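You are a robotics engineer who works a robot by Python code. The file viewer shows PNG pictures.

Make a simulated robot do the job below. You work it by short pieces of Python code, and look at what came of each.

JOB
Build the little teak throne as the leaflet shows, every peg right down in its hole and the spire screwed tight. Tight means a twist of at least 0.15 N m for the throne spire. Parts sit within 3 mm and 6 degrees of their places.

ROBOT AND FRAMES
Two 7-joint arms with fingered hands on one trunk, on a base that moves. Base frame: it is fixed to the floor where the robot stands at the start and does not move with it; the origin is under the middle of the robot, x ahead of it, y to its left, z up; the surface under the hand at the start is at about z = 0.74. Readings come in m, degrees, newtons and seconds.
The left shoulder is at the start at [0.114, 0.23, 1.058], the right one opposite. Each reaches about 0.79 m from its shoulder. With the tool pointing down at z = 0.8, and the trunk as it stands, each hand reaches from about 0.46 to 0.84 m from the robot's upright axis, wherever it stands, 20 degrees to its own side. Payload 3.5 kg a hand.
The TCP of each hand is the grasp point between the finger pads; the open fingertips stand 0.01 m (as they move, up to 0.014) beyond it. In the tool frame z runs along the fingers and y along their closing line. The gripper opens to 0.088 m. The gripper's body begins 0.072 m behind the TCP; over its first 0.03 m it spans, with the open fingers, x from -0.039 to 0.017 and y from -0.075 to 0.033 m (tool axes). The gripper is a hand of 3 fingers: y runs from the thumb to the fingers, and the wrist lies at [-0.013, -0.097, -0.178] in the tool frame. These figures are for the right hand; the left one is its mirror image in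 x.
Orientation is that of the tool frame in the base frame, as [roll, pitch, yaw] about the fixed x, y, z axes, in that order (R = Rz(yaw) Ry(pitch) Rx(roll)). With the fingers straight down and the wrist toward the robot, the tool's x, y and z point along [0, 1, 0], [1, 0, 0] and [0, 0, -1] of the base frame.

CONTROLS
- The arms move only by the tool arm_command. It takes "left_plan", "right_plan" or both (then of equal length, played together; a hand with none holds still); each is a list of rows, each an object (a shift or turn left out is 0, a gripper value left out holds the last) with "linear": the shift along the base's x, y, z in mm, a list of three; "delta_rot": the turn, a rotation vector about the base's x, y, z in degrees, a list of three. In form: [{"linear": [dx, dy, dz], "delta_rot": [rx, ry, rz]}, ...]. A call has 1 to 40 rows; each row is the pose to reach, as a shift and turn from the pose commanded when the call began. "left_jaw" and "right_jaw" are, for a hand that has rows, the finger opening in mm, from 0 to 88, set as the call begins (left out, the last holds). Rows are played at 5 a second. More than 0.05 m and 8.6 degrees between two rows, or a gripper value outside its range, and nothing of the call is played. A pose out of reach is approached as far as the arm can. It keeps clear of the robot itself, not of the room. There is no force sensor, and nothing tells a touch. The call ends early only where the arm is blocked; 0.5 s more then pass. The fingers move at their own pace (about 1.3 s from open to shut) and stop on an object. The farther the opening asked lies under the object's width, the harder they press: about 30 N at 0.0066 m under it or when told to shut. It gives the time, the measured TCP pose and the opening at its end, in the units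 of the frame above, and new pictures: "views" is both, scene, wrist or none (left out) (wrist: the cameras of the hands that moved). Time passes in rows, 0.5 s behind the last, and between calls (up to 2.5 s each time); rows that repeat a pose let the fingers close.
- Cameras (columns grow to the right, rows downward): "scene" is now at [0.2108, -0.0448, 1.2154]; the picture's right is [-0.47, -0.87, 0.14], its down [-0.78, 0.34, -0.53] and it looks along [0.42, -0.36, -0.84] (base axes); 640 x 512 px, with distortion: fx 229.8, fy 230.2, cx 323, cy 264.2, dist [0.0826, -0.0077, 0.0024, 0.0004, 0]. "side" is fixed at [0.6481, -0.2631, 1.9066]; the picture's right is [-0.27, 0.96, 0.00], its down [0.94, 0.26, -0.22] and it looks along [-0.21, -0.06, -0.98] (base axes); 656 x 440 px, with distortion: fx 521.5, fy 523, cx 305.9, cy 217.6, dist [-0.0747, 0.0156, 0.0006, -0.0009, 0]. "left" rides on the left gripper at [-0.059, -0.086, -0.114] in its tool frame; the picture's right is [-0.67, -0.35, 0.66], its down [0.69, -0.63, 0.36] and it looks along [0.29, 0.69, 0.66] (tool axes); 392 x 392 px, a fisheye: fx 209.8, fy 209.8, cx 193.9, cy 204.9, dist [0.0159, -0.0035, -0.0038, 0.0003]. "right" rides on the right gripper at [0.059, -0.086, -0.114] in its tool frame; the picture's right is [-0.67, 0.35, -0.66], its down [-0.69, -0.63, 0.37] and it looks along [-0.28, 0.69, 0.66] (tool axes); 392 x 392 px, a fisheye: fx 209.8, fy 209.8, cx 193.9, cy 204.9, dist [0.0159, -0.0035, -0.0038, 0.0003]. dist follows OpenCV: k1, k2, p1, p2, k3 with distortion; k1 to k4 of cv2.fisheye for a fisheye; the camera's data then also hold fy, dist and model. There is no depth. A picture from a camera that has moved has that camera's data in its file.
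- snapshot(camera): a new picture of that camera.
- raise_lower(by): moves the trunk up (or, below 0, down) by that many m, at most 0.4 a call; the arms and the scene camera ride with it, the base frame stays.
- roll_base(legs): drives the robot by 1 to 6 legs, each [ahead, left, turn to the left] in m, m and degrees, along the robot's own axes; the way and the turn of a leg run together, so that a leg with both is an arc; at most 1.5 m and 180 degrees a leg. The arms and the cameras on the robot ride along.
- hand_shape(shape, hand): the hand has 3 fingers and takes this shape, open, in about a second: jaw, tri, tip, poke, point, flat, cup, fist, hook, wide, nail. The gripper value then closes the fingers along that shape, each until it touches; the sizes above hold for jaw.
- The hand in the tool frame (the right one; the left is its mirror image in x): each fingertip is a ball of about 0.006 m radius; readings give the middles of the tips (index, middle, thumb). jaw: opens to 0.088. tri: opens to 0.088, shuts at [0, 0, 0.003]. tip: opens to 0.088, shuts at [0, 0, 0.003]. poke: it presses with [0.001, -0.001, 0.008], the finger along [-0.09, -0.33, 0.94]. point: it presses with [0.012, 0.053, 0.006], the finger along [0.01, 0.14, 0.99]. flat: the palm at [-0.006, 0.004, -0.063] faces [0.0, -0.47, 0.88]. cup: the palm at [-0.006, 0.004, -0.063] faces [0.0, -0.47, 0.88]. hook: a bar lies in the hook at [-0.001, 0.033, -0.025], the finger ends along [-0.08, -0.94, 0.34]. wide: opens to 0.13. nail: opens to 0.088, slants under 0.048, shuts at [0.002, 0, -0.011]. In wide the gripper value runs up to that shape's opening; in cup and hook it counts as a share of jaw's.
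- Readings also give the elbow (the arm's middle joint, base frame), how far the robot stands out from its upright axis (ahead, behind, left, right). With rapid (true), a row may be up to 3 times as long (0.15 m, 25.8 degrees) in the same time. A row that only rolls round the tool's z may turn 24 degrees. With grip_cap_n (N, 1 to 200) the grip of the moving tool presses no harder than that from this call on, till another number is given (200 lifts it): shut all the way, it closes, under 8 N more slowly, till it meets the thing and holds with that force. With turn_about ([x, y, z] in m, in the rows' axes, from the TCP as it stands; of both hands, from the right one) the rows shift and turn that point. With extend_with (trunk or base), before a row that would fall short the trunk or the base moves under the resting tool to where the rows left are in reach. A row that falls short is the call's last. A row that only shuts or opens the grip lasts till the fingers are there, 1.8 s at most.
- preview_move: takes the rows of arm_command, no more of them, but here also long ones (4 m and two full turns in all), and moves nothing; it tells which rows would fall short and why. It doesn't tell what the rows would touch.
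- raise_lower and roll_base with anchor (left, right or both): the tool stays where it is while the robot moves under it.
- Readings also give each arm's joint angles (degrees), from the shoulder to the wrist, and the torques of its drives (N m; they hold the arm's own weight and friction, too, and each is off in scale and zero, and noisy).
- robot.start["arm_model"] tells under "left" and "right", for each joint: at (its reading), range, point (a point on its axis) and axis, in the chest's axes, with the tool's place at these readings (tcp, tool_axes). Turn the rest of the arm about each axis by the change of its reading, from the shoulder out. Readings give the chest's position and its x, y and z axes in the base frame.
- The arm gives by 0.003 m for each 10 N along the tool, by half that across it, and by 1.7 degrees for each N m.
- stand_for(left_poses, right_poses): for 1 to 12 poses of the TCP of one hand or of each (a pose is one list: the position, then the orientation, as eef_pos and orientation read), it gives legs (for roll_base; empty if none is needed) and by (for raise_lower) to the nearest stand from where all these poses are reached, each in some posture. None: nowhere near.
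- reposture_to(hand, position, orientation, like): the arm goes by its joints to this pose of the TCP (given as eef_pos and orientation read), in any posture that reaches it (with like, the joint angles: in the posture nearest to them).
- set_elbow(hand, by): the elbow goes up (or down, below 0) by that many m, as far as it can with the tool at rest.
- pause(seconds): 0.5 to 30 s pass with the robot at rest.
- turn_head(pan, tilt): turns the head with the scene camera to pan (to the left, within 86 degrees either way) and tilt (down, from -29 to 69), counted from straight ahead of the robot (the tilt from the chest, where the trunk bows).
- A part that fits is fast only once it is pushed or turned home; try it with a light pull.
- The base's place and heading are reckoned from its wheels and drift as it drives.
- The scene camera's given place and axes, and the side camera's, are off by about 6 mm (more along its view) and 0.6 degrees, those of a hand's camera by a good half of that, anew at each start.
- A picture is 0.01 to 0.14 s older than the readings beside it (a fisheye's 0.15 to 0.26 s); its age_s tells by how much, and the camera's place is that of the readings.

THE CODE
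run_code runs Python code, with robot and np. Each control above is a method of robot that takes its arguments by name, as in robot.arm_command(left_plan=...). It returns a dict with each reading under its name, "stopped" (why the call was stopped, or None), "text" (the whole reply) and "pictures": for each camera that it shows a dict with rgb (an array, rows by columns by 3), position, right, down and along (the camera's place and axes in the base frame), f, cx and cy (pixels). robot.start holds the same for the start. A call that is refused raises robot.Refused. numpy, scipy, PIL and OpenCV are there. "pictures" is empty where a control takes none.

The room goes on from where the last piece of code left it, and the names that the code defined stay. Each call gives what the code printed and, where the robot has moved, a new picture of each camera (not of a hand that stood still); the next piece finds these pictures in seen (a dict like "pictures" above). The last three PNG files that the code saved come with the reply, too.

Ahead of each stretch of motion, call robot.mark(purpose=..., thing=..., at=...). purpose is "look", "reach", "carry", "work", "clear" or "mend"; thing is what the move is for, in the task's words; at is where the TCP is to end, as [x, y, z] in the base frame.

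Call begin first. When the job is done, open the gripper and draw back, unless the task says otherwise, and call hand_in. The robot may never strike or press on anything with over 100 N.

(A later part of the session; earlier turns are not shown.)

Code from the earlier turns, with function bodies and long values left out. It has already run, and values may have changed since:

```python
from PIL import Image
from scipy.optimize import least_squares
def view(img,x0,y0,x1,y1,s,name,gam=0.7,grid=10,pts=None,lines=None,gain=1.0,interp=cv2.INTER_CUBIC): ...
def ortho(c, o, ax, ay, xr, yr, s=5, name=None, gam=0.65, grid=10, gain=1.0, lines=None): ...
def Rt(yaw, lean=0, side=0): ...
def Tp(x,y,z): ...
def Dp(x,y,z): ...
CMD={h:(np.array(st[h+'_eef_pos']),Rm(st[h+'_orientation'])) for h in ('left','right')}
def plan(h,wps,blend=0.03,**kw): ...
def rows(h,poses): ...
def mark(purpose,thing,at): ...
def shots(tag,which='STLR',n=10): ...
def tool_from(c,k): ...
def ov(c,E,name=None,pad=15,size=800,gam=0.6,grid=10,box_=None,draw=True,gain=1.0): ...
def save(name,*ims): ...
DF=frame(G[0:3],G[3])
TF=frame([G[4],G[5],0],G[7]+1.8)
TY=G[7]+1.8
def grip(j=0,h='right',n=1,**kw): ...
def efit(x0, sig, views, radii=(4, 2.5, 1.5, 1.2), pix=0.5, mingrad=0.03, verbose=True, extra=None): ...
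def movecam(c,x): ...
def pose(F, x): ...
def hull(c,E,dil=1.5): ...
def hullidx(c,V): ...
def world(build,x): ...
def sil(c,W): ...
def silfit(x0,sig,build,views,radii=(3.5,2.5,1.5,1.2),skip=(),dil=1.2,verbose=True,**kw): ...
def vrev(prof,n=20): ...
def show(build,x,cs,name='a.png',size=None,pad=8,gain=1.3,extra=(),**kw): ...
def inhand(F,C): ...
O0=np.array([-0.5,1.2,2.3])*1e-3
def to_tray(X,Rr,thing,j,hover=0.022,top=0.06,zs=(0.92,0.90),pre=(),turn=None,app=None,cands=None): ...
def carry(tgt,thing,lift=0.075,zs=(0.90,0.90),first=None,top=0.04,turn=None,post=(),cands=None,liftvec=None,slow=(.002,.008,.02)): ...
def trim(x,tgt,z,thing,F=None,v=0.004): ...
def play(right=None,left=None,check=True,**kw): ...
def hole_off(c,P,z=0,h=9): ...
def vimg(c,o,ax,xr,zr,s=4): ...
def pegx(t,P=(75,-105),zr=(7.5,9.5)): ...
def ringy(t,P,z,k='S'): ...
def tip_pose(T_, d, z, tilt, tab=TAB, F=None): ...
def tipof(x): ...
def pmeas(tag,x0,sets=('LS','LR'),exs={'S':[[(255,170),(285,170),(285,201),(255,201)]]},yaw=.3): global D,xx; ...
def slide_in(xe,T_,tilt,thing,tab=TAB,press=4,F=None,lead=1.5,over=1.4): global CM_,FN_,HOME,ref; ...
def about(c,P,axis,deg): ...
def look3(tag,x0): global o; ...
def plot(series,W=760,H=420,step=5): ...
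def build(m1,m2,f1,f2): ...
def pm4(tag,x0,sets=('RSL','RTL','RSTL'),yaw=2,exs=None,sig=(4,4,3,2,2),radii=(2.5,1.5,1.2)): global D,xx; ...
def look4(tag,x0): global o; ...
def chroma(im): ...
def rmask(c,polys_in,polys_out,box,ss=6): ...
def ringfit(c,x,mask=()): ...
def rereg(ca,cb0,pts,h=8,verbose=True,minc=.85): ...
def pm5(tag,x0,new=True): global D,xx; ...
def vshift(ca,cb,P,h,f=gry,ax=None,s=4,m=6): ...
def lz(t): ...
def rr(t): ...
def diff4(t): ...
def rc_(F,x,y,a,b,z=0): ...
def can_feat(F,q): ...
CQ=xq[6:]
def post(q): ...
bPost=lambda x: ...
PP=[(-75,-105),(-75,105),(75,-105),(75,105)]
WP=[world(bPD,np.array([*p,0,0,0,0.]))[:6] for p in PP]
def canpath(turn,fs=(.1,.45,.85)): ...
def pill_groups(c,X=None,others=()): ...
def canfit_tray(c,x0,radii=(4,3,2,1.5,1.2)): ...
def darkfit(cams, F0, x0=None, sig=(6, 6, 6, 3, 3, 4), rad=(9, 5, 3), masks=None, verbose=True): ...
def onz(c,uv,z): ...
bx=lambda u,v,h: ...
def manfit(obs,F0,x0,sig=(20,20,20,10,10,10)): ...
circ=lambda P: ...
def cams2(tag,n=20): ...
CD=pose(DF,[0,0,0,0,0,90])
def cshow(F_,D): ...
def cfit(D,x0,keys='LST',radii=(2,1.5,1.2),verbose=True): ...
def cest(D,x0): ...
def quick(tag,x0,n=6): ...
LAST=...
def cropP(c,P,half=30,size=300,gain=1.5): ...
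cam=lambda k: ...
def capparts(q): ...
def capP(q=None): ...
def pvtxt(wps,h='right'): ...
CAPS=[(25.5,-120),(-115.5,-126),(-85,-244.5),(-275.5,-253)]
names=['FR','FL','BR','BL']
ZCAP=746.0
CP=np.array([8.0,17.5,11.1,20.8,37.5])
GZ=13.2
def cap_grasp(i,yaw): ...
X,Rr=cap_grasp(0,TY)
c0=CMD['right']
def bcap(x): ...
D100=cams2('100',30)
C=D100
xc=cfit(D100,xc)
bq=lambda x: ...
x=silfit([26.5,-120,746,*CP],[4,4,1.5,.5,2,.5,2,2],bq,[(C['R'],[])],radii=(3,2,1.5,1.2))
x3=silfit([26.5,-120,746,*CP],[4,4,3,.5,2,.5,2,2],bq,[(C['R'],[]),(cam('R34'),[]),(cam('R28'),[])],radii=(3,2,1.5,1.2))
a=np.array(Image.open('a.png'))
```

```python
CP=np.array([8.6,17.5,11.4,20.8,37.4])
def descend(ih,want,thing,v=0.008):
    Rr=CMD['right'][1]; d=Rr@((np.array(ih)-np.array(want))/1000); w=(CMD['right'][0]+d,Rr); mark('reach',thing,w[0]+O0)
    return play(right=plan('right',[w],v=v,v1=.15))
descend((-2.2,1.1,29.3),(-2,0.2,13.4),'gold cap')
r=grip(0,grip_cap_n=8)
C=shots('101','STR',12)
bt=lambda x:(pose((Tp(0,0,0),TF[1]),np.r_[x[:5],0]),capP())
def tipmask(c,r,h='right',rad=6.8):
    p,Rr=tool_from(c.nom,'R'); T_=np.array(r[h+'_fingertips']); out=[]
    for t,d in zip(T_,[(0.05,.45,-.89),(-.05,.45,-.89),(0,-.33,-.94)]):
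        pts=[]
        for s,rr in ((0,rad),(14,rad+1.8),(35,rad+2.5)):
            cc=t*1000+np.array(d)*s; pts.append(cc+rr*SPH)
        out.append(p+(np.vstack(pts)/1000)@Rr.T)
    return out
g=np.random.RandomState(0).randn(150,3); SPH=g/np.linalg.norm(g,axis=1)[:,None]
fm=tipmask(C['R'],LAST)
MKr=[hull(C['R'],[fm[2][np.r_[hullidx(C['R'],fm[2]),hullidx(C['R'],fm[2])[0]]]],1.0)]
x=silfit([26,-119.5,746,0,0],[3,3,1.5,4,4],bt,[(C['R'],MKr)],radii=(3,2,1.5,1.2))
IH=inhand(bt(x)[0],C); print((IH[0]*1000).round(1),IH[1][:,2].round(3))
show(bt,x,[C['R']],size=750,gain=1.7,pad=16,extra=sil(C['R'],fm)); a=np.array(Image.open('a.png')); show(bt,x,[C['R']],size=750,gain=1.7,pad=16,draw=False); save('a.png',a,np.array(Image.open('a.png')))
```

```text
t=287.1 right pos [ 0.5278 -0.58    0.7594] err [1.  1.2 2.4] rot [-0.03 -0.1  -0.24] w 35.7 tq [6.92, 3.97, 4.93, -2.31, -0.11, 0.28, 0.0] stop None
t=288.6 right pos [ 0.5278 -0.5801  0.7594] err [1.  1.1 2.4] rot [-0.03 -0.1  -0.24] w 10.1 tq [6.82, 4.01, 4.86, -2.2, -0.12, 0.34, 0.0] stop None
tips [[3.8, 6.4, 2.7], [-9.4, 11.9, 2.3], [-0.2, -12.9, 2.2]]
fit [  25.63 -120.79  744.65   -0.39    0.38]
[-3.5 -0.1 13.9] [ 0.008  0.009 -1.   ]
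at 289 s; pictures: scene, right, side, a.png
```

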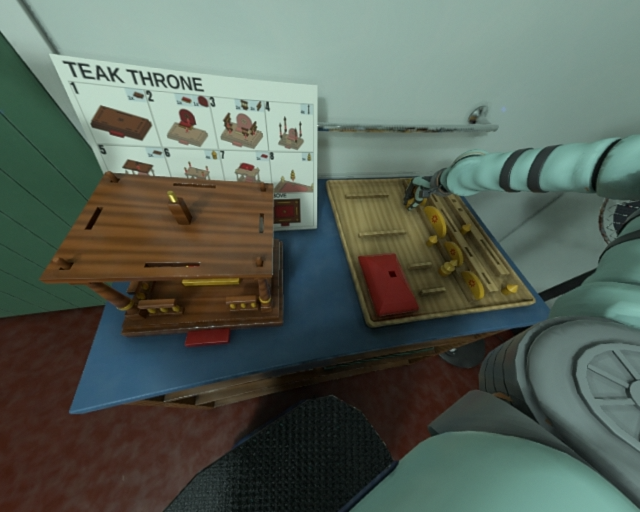

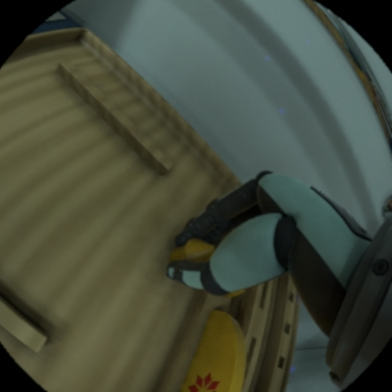

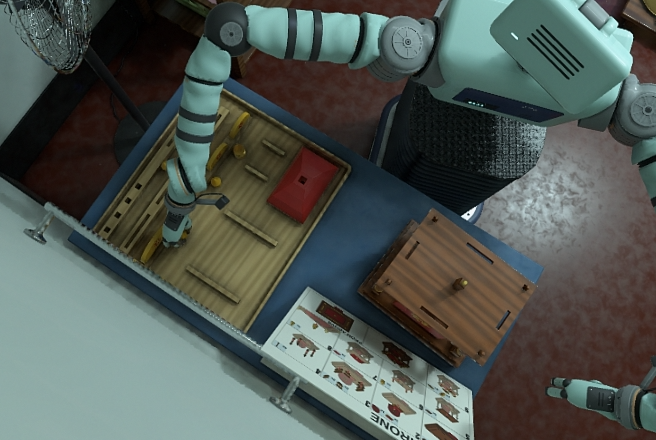

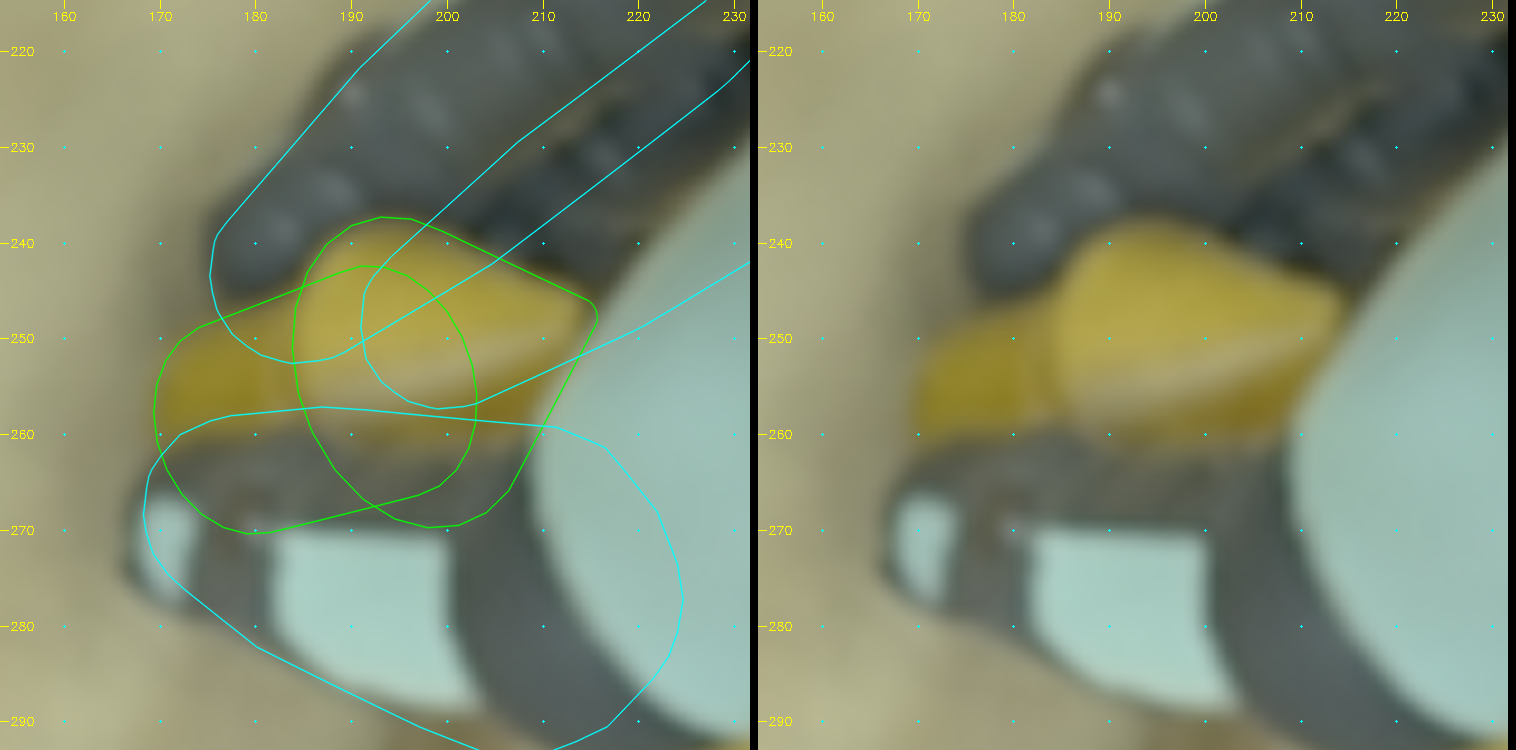

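```python
PINTOP=173.2; CANZ=158.8
def cap_hover(k,yaw,ih,gap=4.0):
    Rr=Rt(yaw); return (Dp(PP[k][0],PP[k][1],PINTOP+gap)-Rr@np.array(ih)/1000-O0,Rr)
tgt=cap_hover(3,22,(-3,-0.3,13.7))
r=carry(tgt,'gold cap',lift=0.09,zs=(0.94,1.02),top=0.035,cands=[((.49,-.47),(.51,-.24),.3,.75)],slow=(.003,.012,.03))
D=cams2('102',12)
def bcapD(x): return pose(DF,np.r_[x[:5],0]),capP()
x0=[PP[3][0],PP[3][1],PINTOP+4,0,0]
W_=world(bcapD,x0)
ims=[ov(D[k],sil(D[k],W_)+[(e,(255,0,255)) for e in sil(D[k],[WP[3][5]])],size=520,gain=1.6,pad=15) for k in 'RLS']
save('a.png',*ims)
save('b.png',ov(D['R'],can_feat(pose(CD,xc),CQ),box_=(0,0,392,392),size=900,gain=1.6,grid=20))
```

```text
t=294.6 right pos [0.6076 0.0592 0.9694] err [-0.4  0.6  0.3] rot [-0.04  0.09  0.2 ] w 9.4 tq [14.98, 5.1, 5.71, -2.3, -0.26, 0.12, -0.02] stop None
25 [125.7, 36.7, -87.6, 83.2, 102.9, -73.6, 78.2] [[5.1, 5.6, 1.2], [-9.4, 11.9, 2.3], [-0.2, -10.1, 1.8]]
L 12 [-0.08  1.34  0.34 -0.32 -0.22 -0.02] 0.06
S 10 [-0.66 -0.04  0.24  0.02 -0.04  0.05] 0.14
at 295 s; pictures: scene, right, side, a.png, b.png
```

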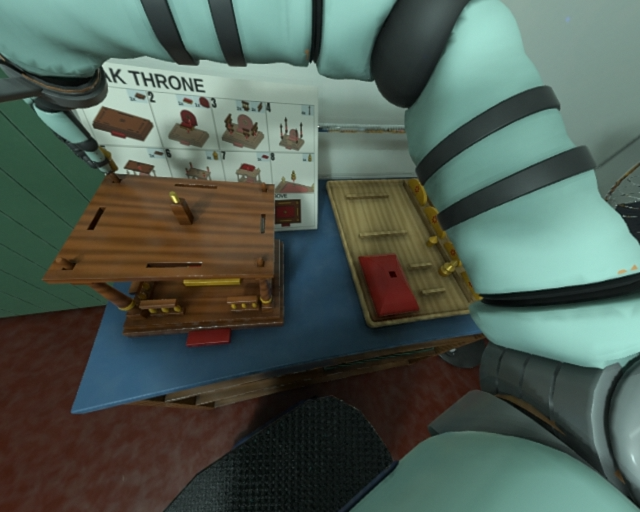

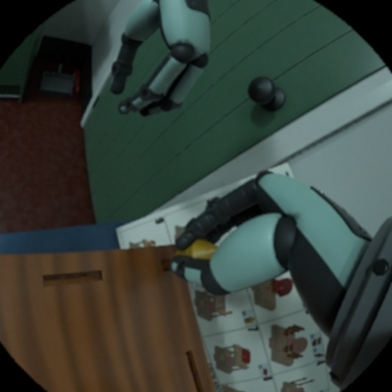

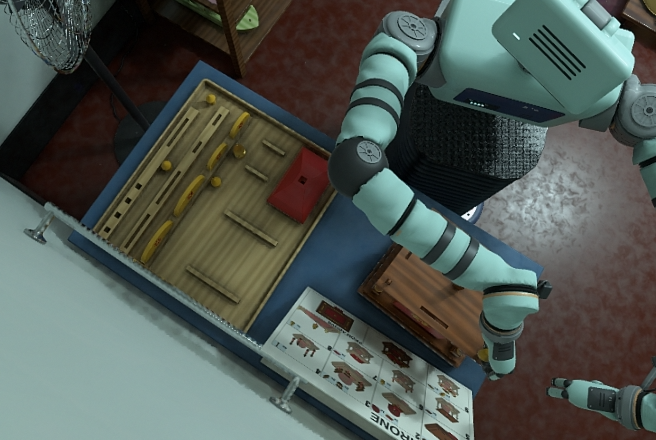

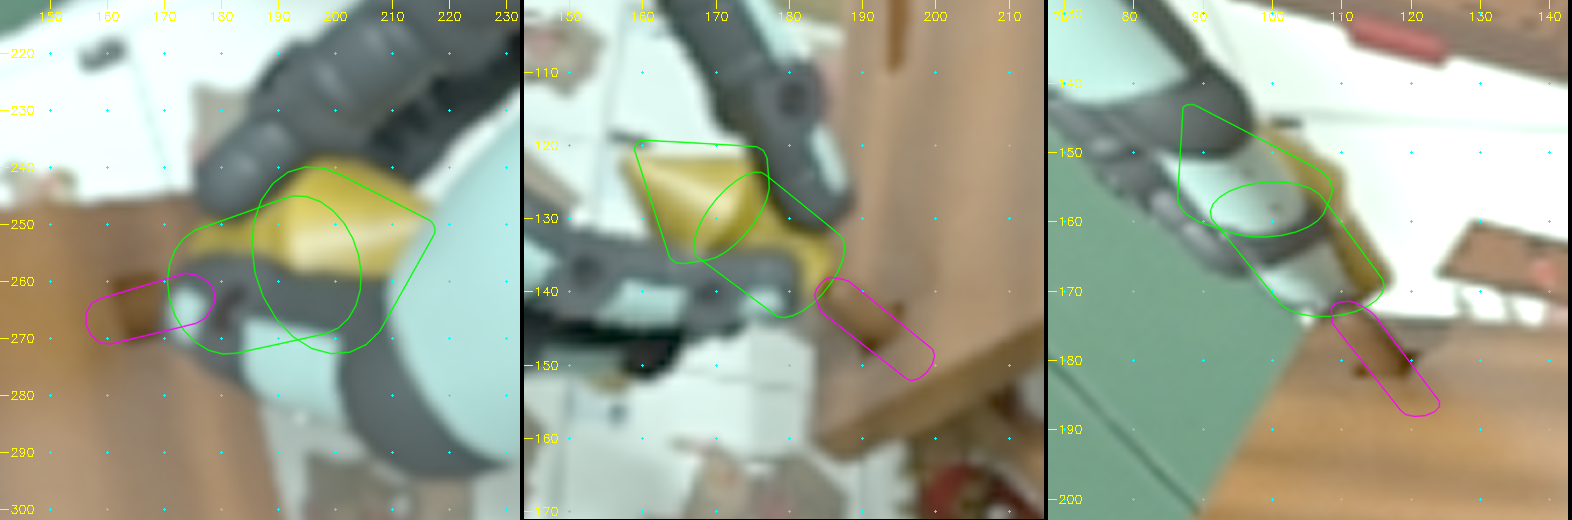

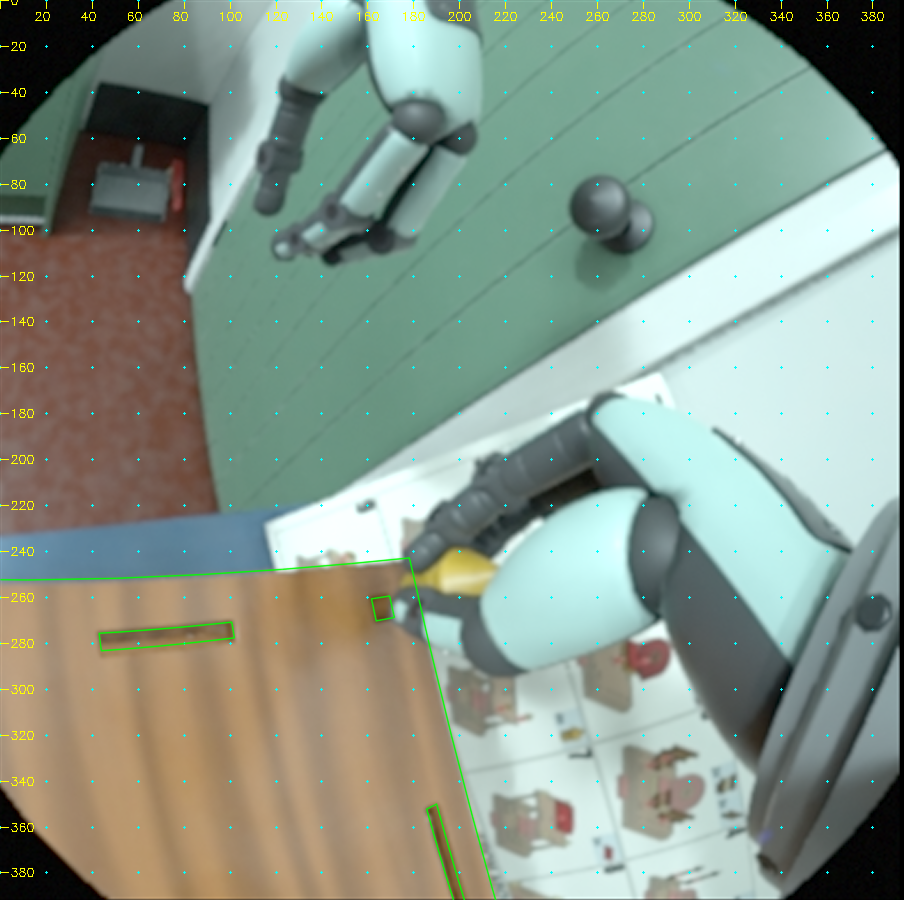

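```python
HANDR=np.array([[164,262],[176,254],[207,256],[214,238],[235,222],[258,210],[254,190],[200,238],[175,250],[172,238],[200,200],[258,168],[392,230],[392,392],[320,392],[280,285],[222,304],[166,282]],float)
HANDR_all=np.array([[163,266],[172,236],[200,198],[258,166],[392,225],[392,392],[315,392],[278,288],[222,306],[164,284]],float)
def regR(c,masks=(),radii=(3,2,1.5,1.2),extraE=None,verbose=True):
    E=can_feat(pose(CD,xc),CQ) if extraE is None else extraE
    x=efit(np.zeros(6),[1.5,1.5,1.5,.4,.4,.4],[((lambda x:(movecam(c,x),E)),[HANDR_all]+list(masks))],radii=radii,mingrad=.012,verbose=verbose)
    c2=movecam(c,x); return c2
Rg=regR(D['R']); D['Rg']=Rg
P=Dp(75,105,178); print(Rg.proj(P),D['R'].proj(P))
save('b.png',ov(Rg,can_feat(pose(CD,xc),CQ),box_=(30,220,230,390),size=1400,gain=1.6,grid=20))
ims=[ov(D[k],sil(D[k],W_),size=780,gain=1.6,pad=6,draw=False,grid=5) for k in 'RL']
save('a.png',*ims)
```

```text
fit [-0.43 -0.8   0.13  0.21 -0.2  -0.34] 
 sd [0.73 0.71 0.66 0.25 0.29 0.16] [(243, 0.56)]
[[179.9342 260.149 ]] [[180.6939 261.2251]]
at 295 s; pictures: b.png, a.png
```

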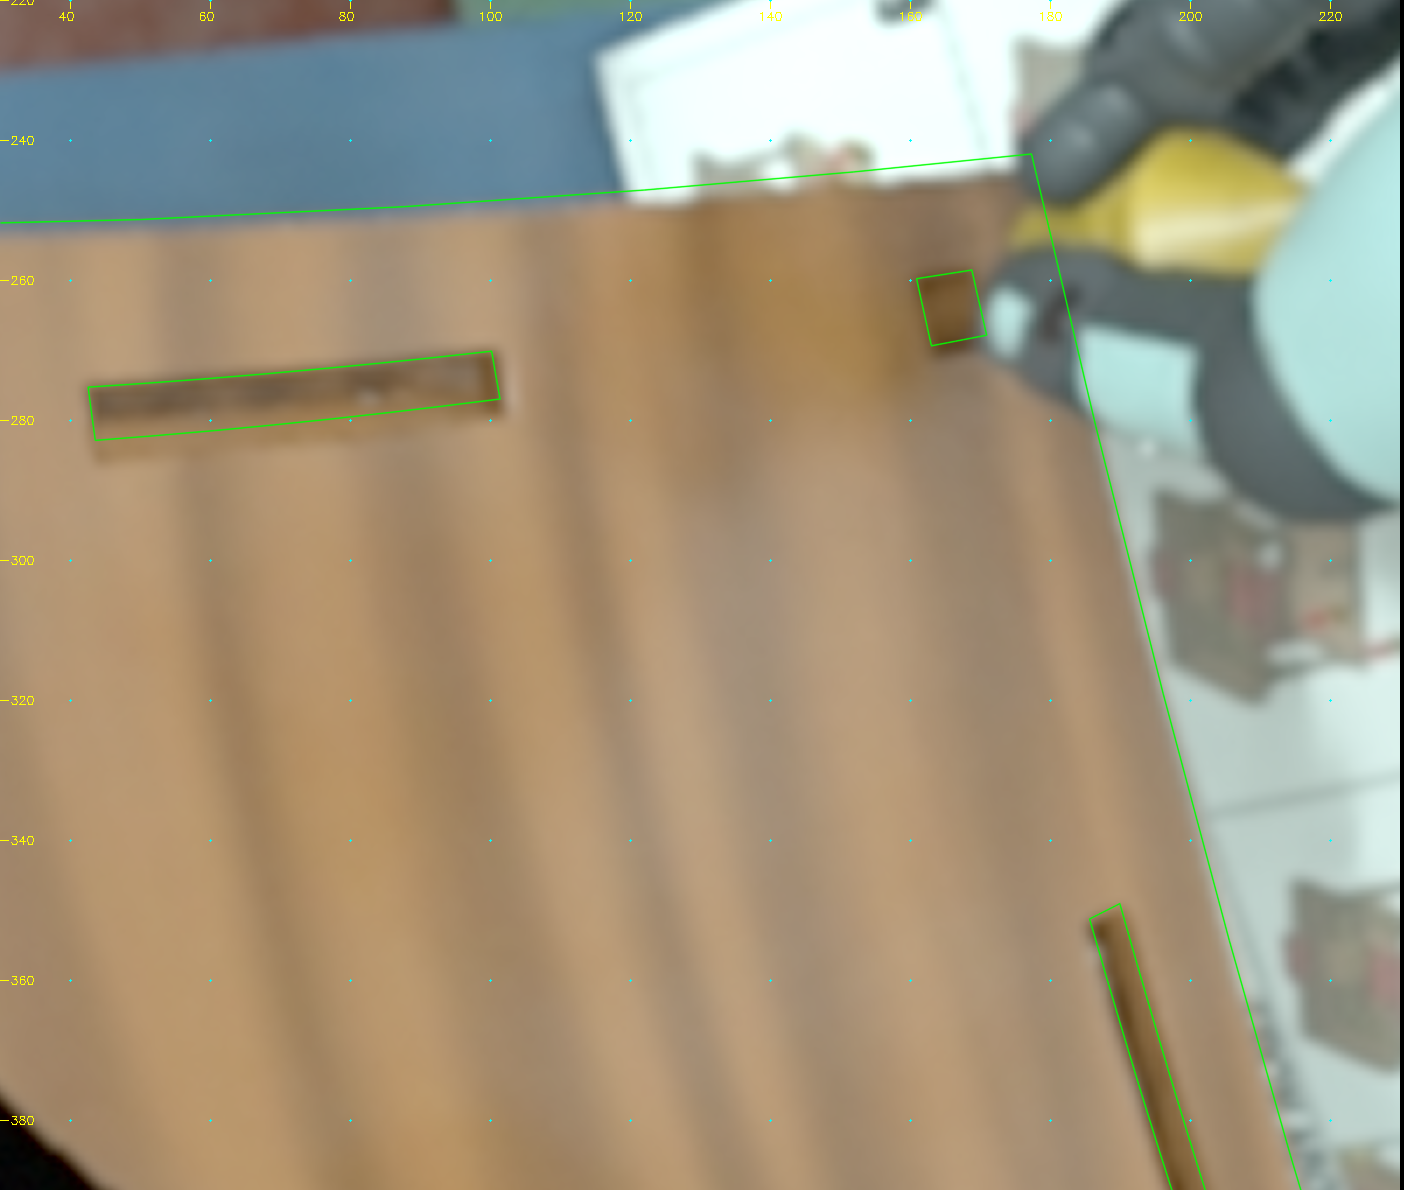

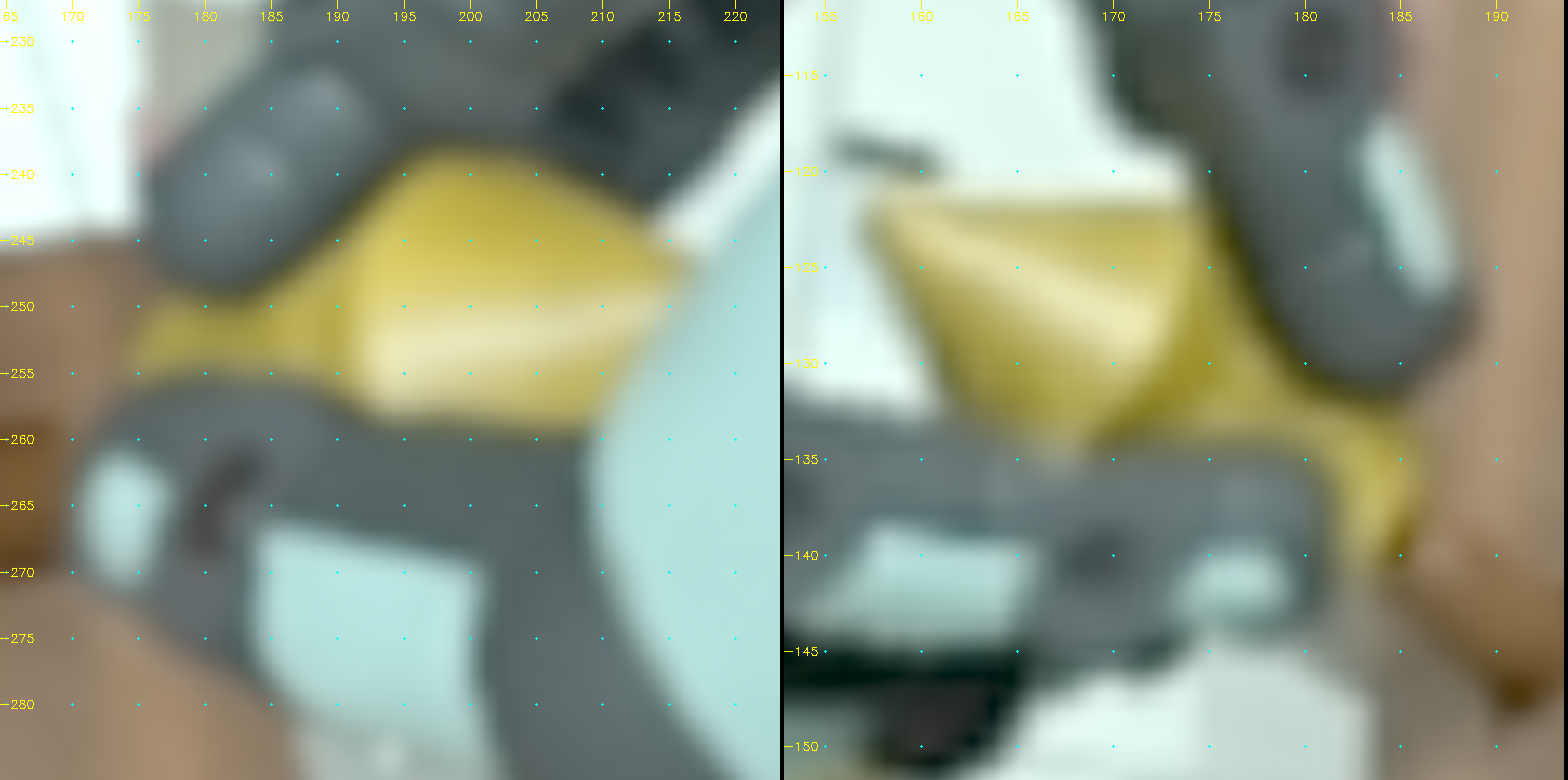

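```python
mR=[np.array([[165,262],[172,254.5],[188,254],[193,256.5],[208,257],[215,246],[225,235],[240,240],[240,300],[165,300]],float),np.array([[173,240],[185,228],[198,232],[194,242],[186,249.5],[181,251],[175,248]],float)]
mL=[np.array([[173,110],[173,122],[176.5,129],[181,133],[186,133.2],[190,128],[190,110]],float),np.array([[150,130.5],[161,131.5],[165,134],[170,133],[180,133],[182.5,136],[182.5,141],[186,140],[195,147],[180,155],[150,155]],float)]
mS=[np.array([[70,135],[98,140],[99,147],[103,150],[107,156],[108,161],[112,168],[113,171],[112,176],[70,176]],float)]
def shiftcam(c,P,duv):
    s=least_squares(lambda x:np.r_[(movecam(c,x).proj(P)[0]-c.proj(P)[0]-duv)/.02,x/np.array([1,1,1,.15,.15,.15])],np.zeros(6)); return movecam(c,s.x)
ph=D['R'].proj(Dp(75,105,CANZ))[0]; print('hole nominal',ph)
Rg=shiftcam(D['R'],Dp(75,105,CANZ),np.array([0,264.7-ph[1]])); D['Rg']=Rg
for x0 in ([76,100,176,0,0],[78,99,177,0,0]):
    x=silfit(x0,[4,4,3,8,8],bcapD,[(Rg,mR),(D['L'],mL),(D['S'],mS)],radii=(2.5,2,1.5,1.2))
IH=inhand(bcapD(x)[0],D); print((IH[0]*1000).round(1),IH[1][:,2].round(3))
show(bcapD,x,[Rg,D['L'],D['S']],gain=1.5,pad=8,extra=[np.array([Dp(75+3.5*np.cos(t),105+3.5*np.sin(t),PINTOP-2) for t in np.linspace(0,6.3,20)])])
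```

```text
hole nominal [166.4829 265.1405]
fit [ 76.43 104.79 176.61  13.77   0.02]
fit [ 73.34 101.64 177.04   2.75   8.7 ]
[-6.2 -4.9 13.4] [-0.14   0.073 -0.987]
at 295 s; pictures: a.png
```

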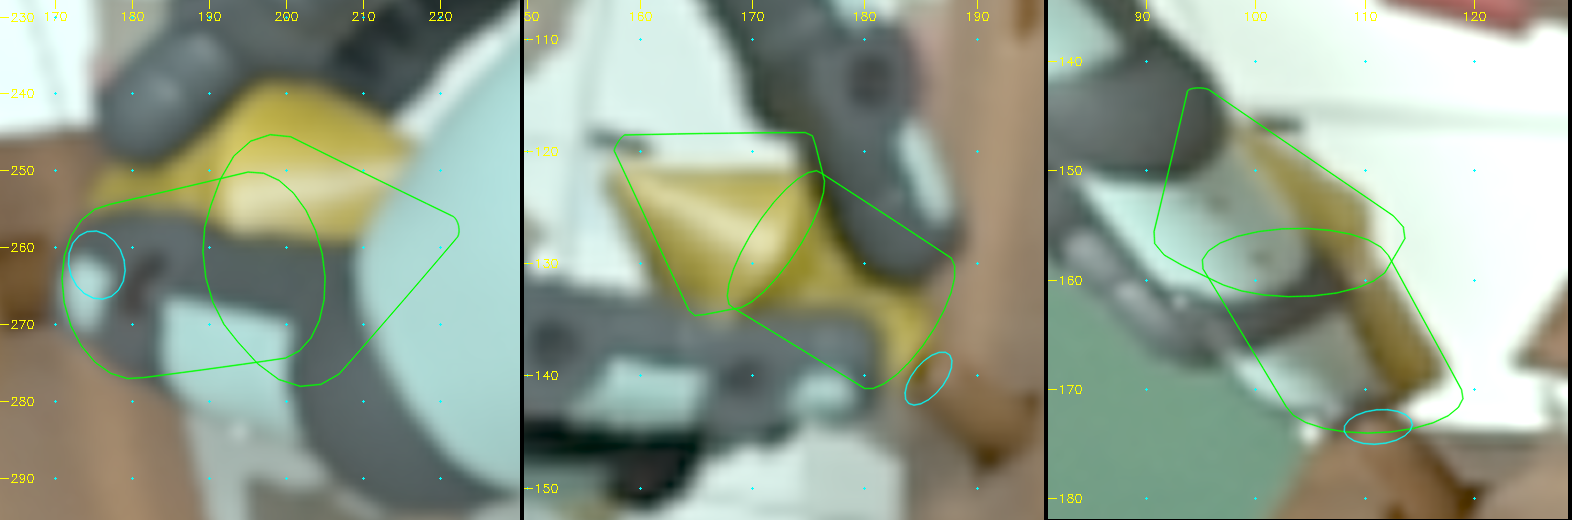

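```python
def ymap(img):
    a=np.asarray(img,np.float64)+4; R_,G_,B_=a[...,0],a[...,1],a[...,2]
    s=(G_-B_)/G_; h=G_/R_
    return np.clip((s-.12)/.3,0,1)*np.clip((h-.66)/.12,0,1)
for k,bx in (('R',(160,225,230,285)),('L',(150,110,200,155)),('S',(85,135,130,180))):
    pass
ims=[]
for k,bx in (('R',(160,225,230,295)),('L',(150,110,200,160)),('S',(85,135,130,180))):
    y_=ymap(D[k].img); ims.append(view(np.repeat(y_[...,None]*255,3,2),*bx,520/(bx[2]-bx[0]),None,gam=1,grid=5))
save('a.png',*ims)
for k,pts in (('R',[(200,245),(205,253),(178,253),(172,250),(165,265),(150,260)]),('L',[(168,124),(165,126),(175,130),(184,135),(189,135),(188,144)]),('S',[(107,153),(113,165),(115,177),(125,180)])):
    print(k,[np.asarray(D[k].img)[v,u].round().tolist() for u,v in pts])
```

```text
R [[107.0, 94.0, 24.0], [126.0, 123.0, 80.0], [77.0, 70.0, 24.0], [61.0, 46.0, 32.0], [44.0, 27.0, 11.0], [78.0, 53.0, 27.0]]
L [[107.0, 100.0, 43.0], [123.0, 121.0, 75.0], [71.0, 63.0, 11.0], [86.0, 77.0, 23.0], [79.0, 62.0, 44.0], [41.0, 29.0, 14.0]]
S [[73.0, 65.0, 26.0], [57.0, 47.0, 17.0], [43.0, 28.0, 12.0], [83.0, 68.0, 51.0]]
at 295 s; pictures: a.png
```

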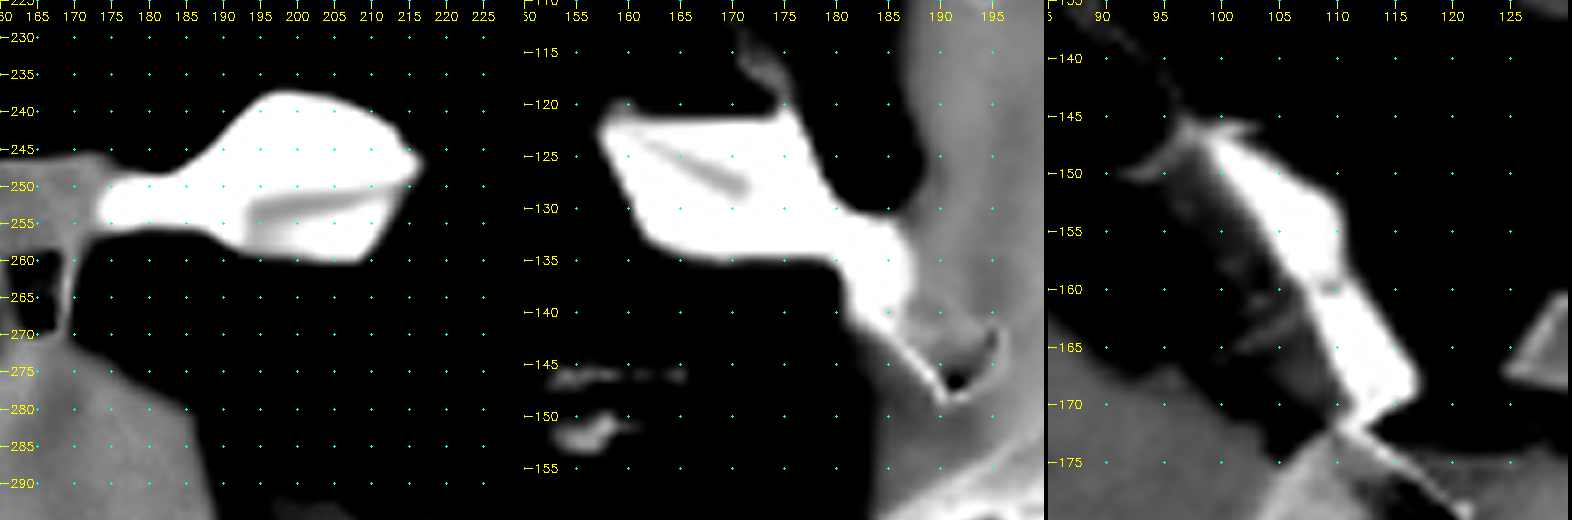

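```python
def sdist(poly,pts):
    # signed distance (out +) of pts to convex polygon (closed list)
    a=poly[:-1]; b=poly[1:]; d=b-a; L=np.maximum((d**2).sum(1),1e-12); out=[]
    ctr=a.mean(0)
    for p in np.atleast_2d(pts):
        t=np.clip(((p-a)*d).sum(1)/L,0,1); q=a+t[:,None]*d; dd=np.linalg.norm(q-p,axis=1); i=dd.argmin()
        cr=d[:,0]*(p[1]-a[:,1])-d[:,1]*(p[0]-a[:,0]); cc=d[:,0]*(ctr[1]-a[:,1])-d[:,1]*(ctr[0]-a[:,0])
        out.append(dd[i]*(-1 if np.all(cr*cc>=0) else 1))
    return np.array(out)
from scipy.spatial import ConvexHull
def ptfit(x0,sig,build,obs,verbose=True):
    x0=np.array(x0,float); sig=np.array(sig,float)
    def res(x):
        W=world(build,x); r=[(x-x0)/sig]
        for c,i,pts,s in obs:
            uv=c.proj(W[i]); h=ConvexHull(uv).vertices; r.append(sdist(uv[np.r_[h,h[0]]],np.array(pts,float))/s)
        return np.concatenate(r)
    s=least_squares(res,x0,diff_step=1e-5,loss='soft_l1'); sd=np.sqrt(np.diag(np.linalg.inv(s.jac.T@s.jac)))
    if verbose: print('ptfit',s.x.round(2),'sd',sd.round(2),'\n',s.fun[len(x0):].round(1))
    return s.x
def capP(q=None,n=48):
    r1,h1,r2,z2,z3=CP if q is None else q
    return [vrev([(r1,0),(r1,h1)],n),vrev([(r1,h1),(r2,z2),(1.0,z3)],n)]
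obs=[(Rg,1,[(199,238.3),(204,238.8),(208,240.8),(213,243.7),(217,246.5),(191.3,250),(191.5,256)],.5),(Rg,0,[(174.5,254),(175.5,251)],.5),
     (D['L'],1,[(162,121.9),(172,121.8),(157.3,122.5),(159,127),(161,131)],.4),(D['L'],0,[(186.3,135),(186,138),(184.8,140)],.4),
     (D['S'],1,[(102,147.5),(108,152),(110,155)],.5),(D['S'],0,[(113,161),(116.5,167),(116,170),(113,171)],.5)]
x=ptfit([76,104,177,0,0.01],[6,6,4,15,15],bcapD,obs)
IH=inhand(bcapD(x)[0],D); print((IH[0]*1000).round(1),IH[1][:,2].round(3))
pinring=lambda k,z=PINTOP-2:np.array([Dp(PP[k][0]+3.5*np.cos(t),PP[k][1]+3.5*np.sin(t),z) for t in np.linspace(0,2*np.pi,20)])
show(bcapD,x,[Rg,D['L'],D['S']],gain=1.5,pad=8,extra=[pinring(3)])
```

```text
ptfit [ 77.77 105.82 176.73   1.51   4.63] sd [0.86 0.58 0.38 1.4  2.12] 
 [ 0.7  1.9  1.7  0.7 -1.  -1.3 -1.8 -0.6  0.4  0.6  1.1 -1.  -3.7 -4.5  1.6  2.3  1.8  0.3 -1.2  0.2  1.5  1.   0.5 -0.8]
[-6.4  1.2 13.7] [-0.075  0.039 -0.996]
at 295 s; pictures: a.png
```

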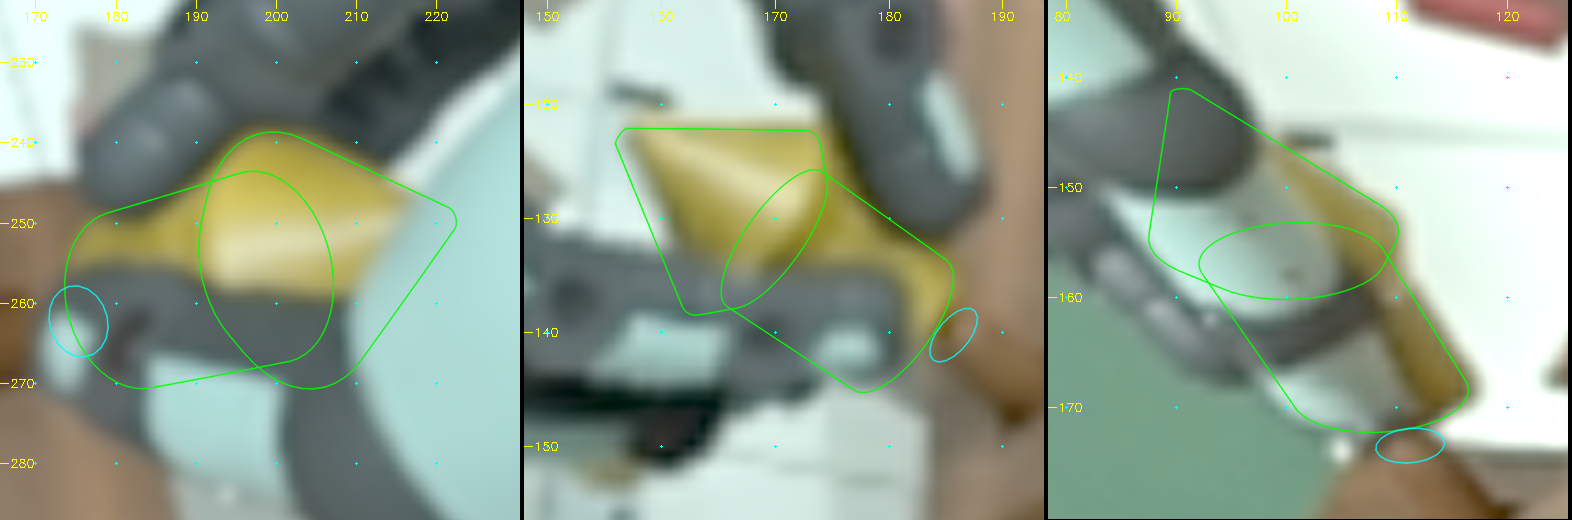

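```python
def vz(c,P,xr=(-18,18),zr=(-8,45),s=14,gain=1.6,up_=None,lines=None):
    d=P-c.p; d/=np.linalg.norm(d); u=np.array([0,0,1.]) if up_ is None else up_; rt=np.cross(d,u); rt/=np.linalg.norm(rt); uu=np.cross(rt,d)
    print('elev',np.degrees(np.arcsin(-d@u)).round(1),'dist',np.linalg.norm(P-c.p).round(3),'right(dais)',(DF[1].T@rt).round(2))
    return ortho(c,P,rt,uu,xr,zr,s=s,gain=gain,grid=5,lines=lines)
ims=[vz(D100['R'],Tp(26,-119,746),zr=(-10,35),s=11),vz(cam('R2'),Tp(-115.5,-126,744),zr=(-10,35),s=11),vz(cam('R1'),Tp(-115.5,-126,744),zr=(-10,35),s=11),vz(cam('R101'),Tp(26,-120,745),zr=(-10,35),s=11)]
save('a.png',*ims)
P=Dp(75,105,177)
ims=[vz(c,P,zr=(-20,40),s=14) for c in (Rg,D['L'],D['S'])]
save('b.png',*ims)
```

```text
elev 54.5 dist 0.171 right(dais) [-0.55 -0.83  0.  ]
elev 38.5 dist 0.226 right(dais) [ 0.18 -0.98  0.  ]
elev 45.8 dist 0.252 right(dais) [ 0.16 -0.99  0.  ]
elev 51.3 dist 0.159 right(dais) [-0.56 -0.83  0.  ]
elev 51.3 dist 0.159 right(dais) [ 0.08 -1.    0.  ]
elev 28.4 dist 0.259 right(dais) [-0.81 -0.59  0.  ]
elev 32.8 dist 0.483 right(dais) [ 0.59 -0.8   0.  ]
at 295 s; pictures: a.png, b.png
```

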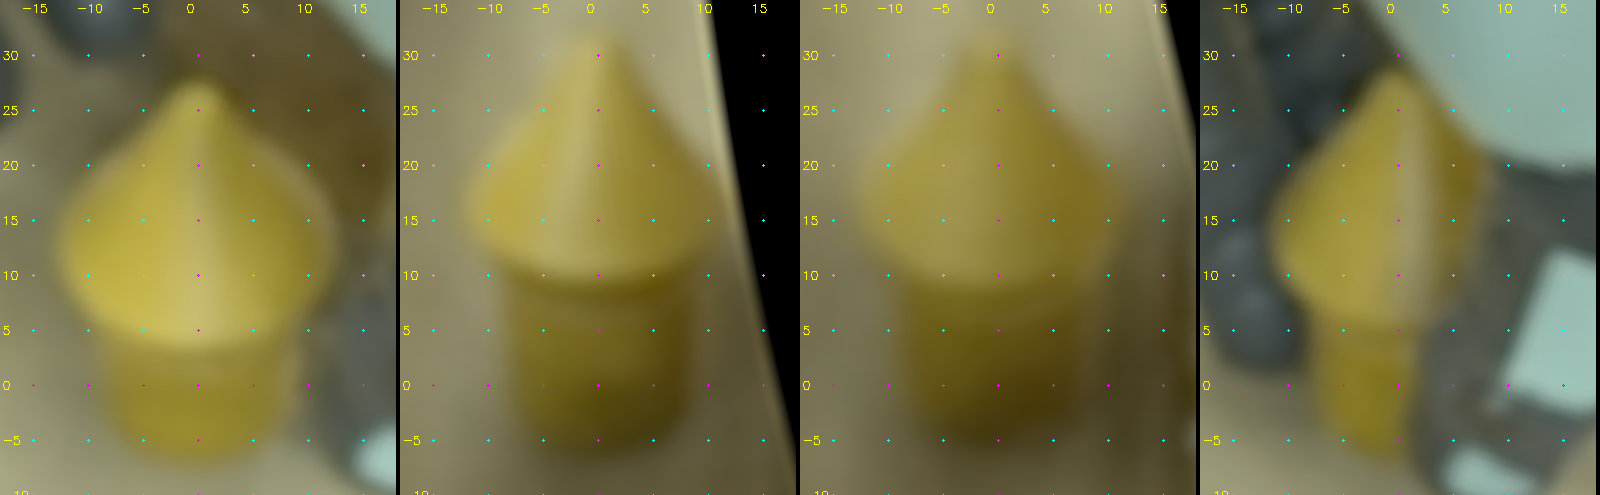

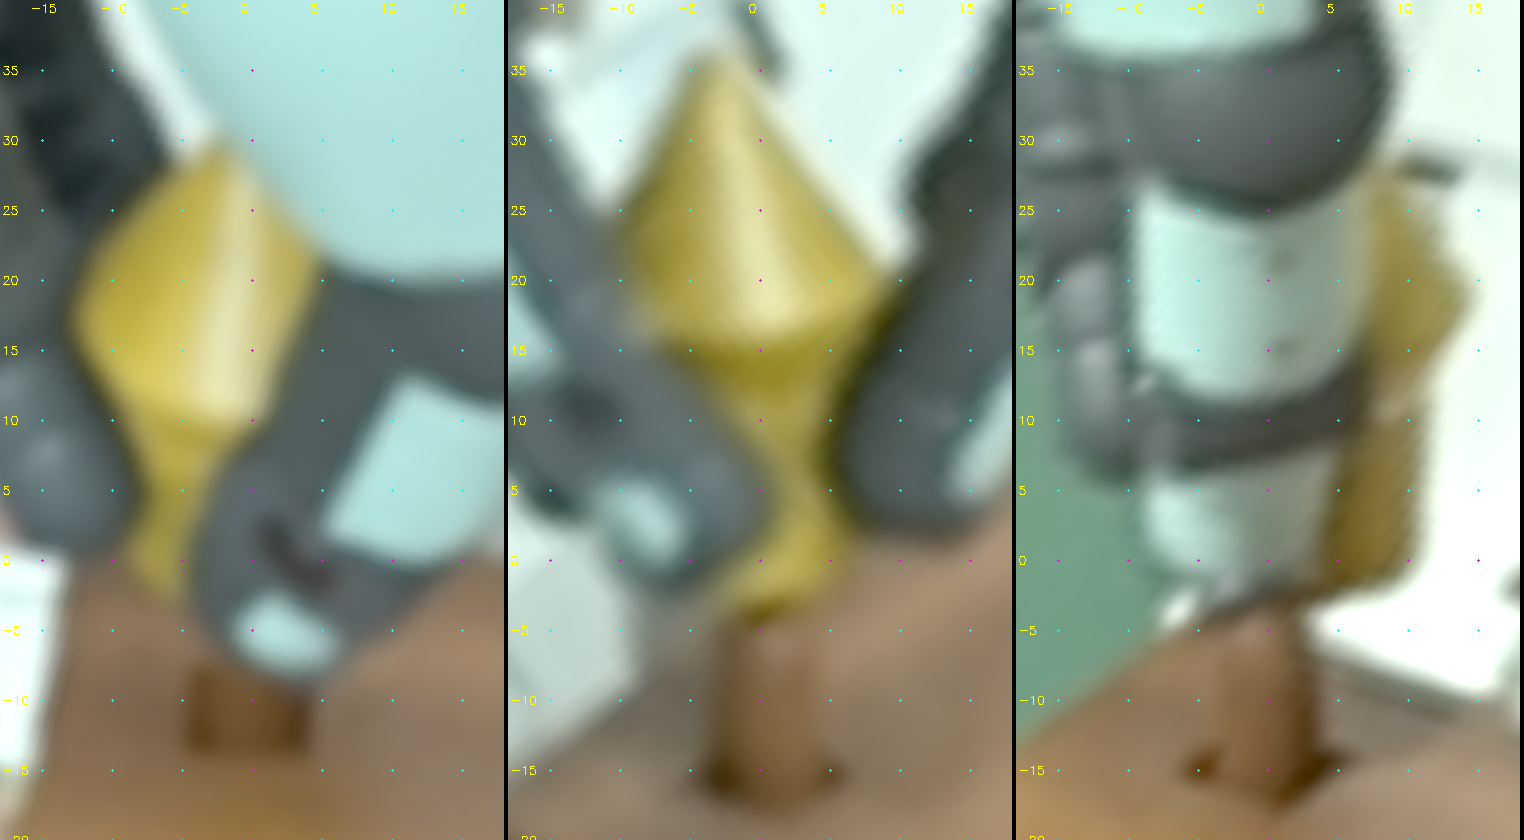

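```python
def capviews(D,k,z,keys=('R','L','S'),name='a.png',zr=(-22,40),s=14):
    P=Dp(PP[k][0],PP[k][1],z); save(name,*[vz(D[q],P,zr=zr,s=s) for q in keys])
xe=np.array([75+3.3,105+0.1,176.7,1.2,4.2,0])
r=trim(xe,[75,105,PINTOP,0,0,0],1.7,'gold cap')
print((np.array(r['right_fingertips'])*1000).round(1).tolist())
D=cams2('103',10); capviews(D,3,175)
```

```text
t=295.7 right pos [0.6036 0.0612 0.9695] err [-0.6  0.9  2.6] rot [ 0.08 -0.15  0.18] w 9.4 tq [14.7, 4.52, 5.61, -2.24, -0.37, 0.09, 0.02] stop None
[[5.1, 5.6, 1.2], [-9.4, 11.9, 2.3], [-0.2, -10.1, 1.8]]
L 12 [-0.14  1.09  0.69 -0.25 -0.22 -0.02] 0.07
S 10 [-0.65  0.16  0.21  0.01 -0.03  0.04] 0.15
elev 46.4 dist 0.162 right(dais) [ 0.06 -1.    0.  ]
elev 28.8 dist 0.26 right(dais) [-0.81 -0.59  0.  ]
elev 33.0 dist 0.484 right(dais) [ 0.59 -0.8   0.  ]
at 296 s; pictures: scene, right, side, a.png
```

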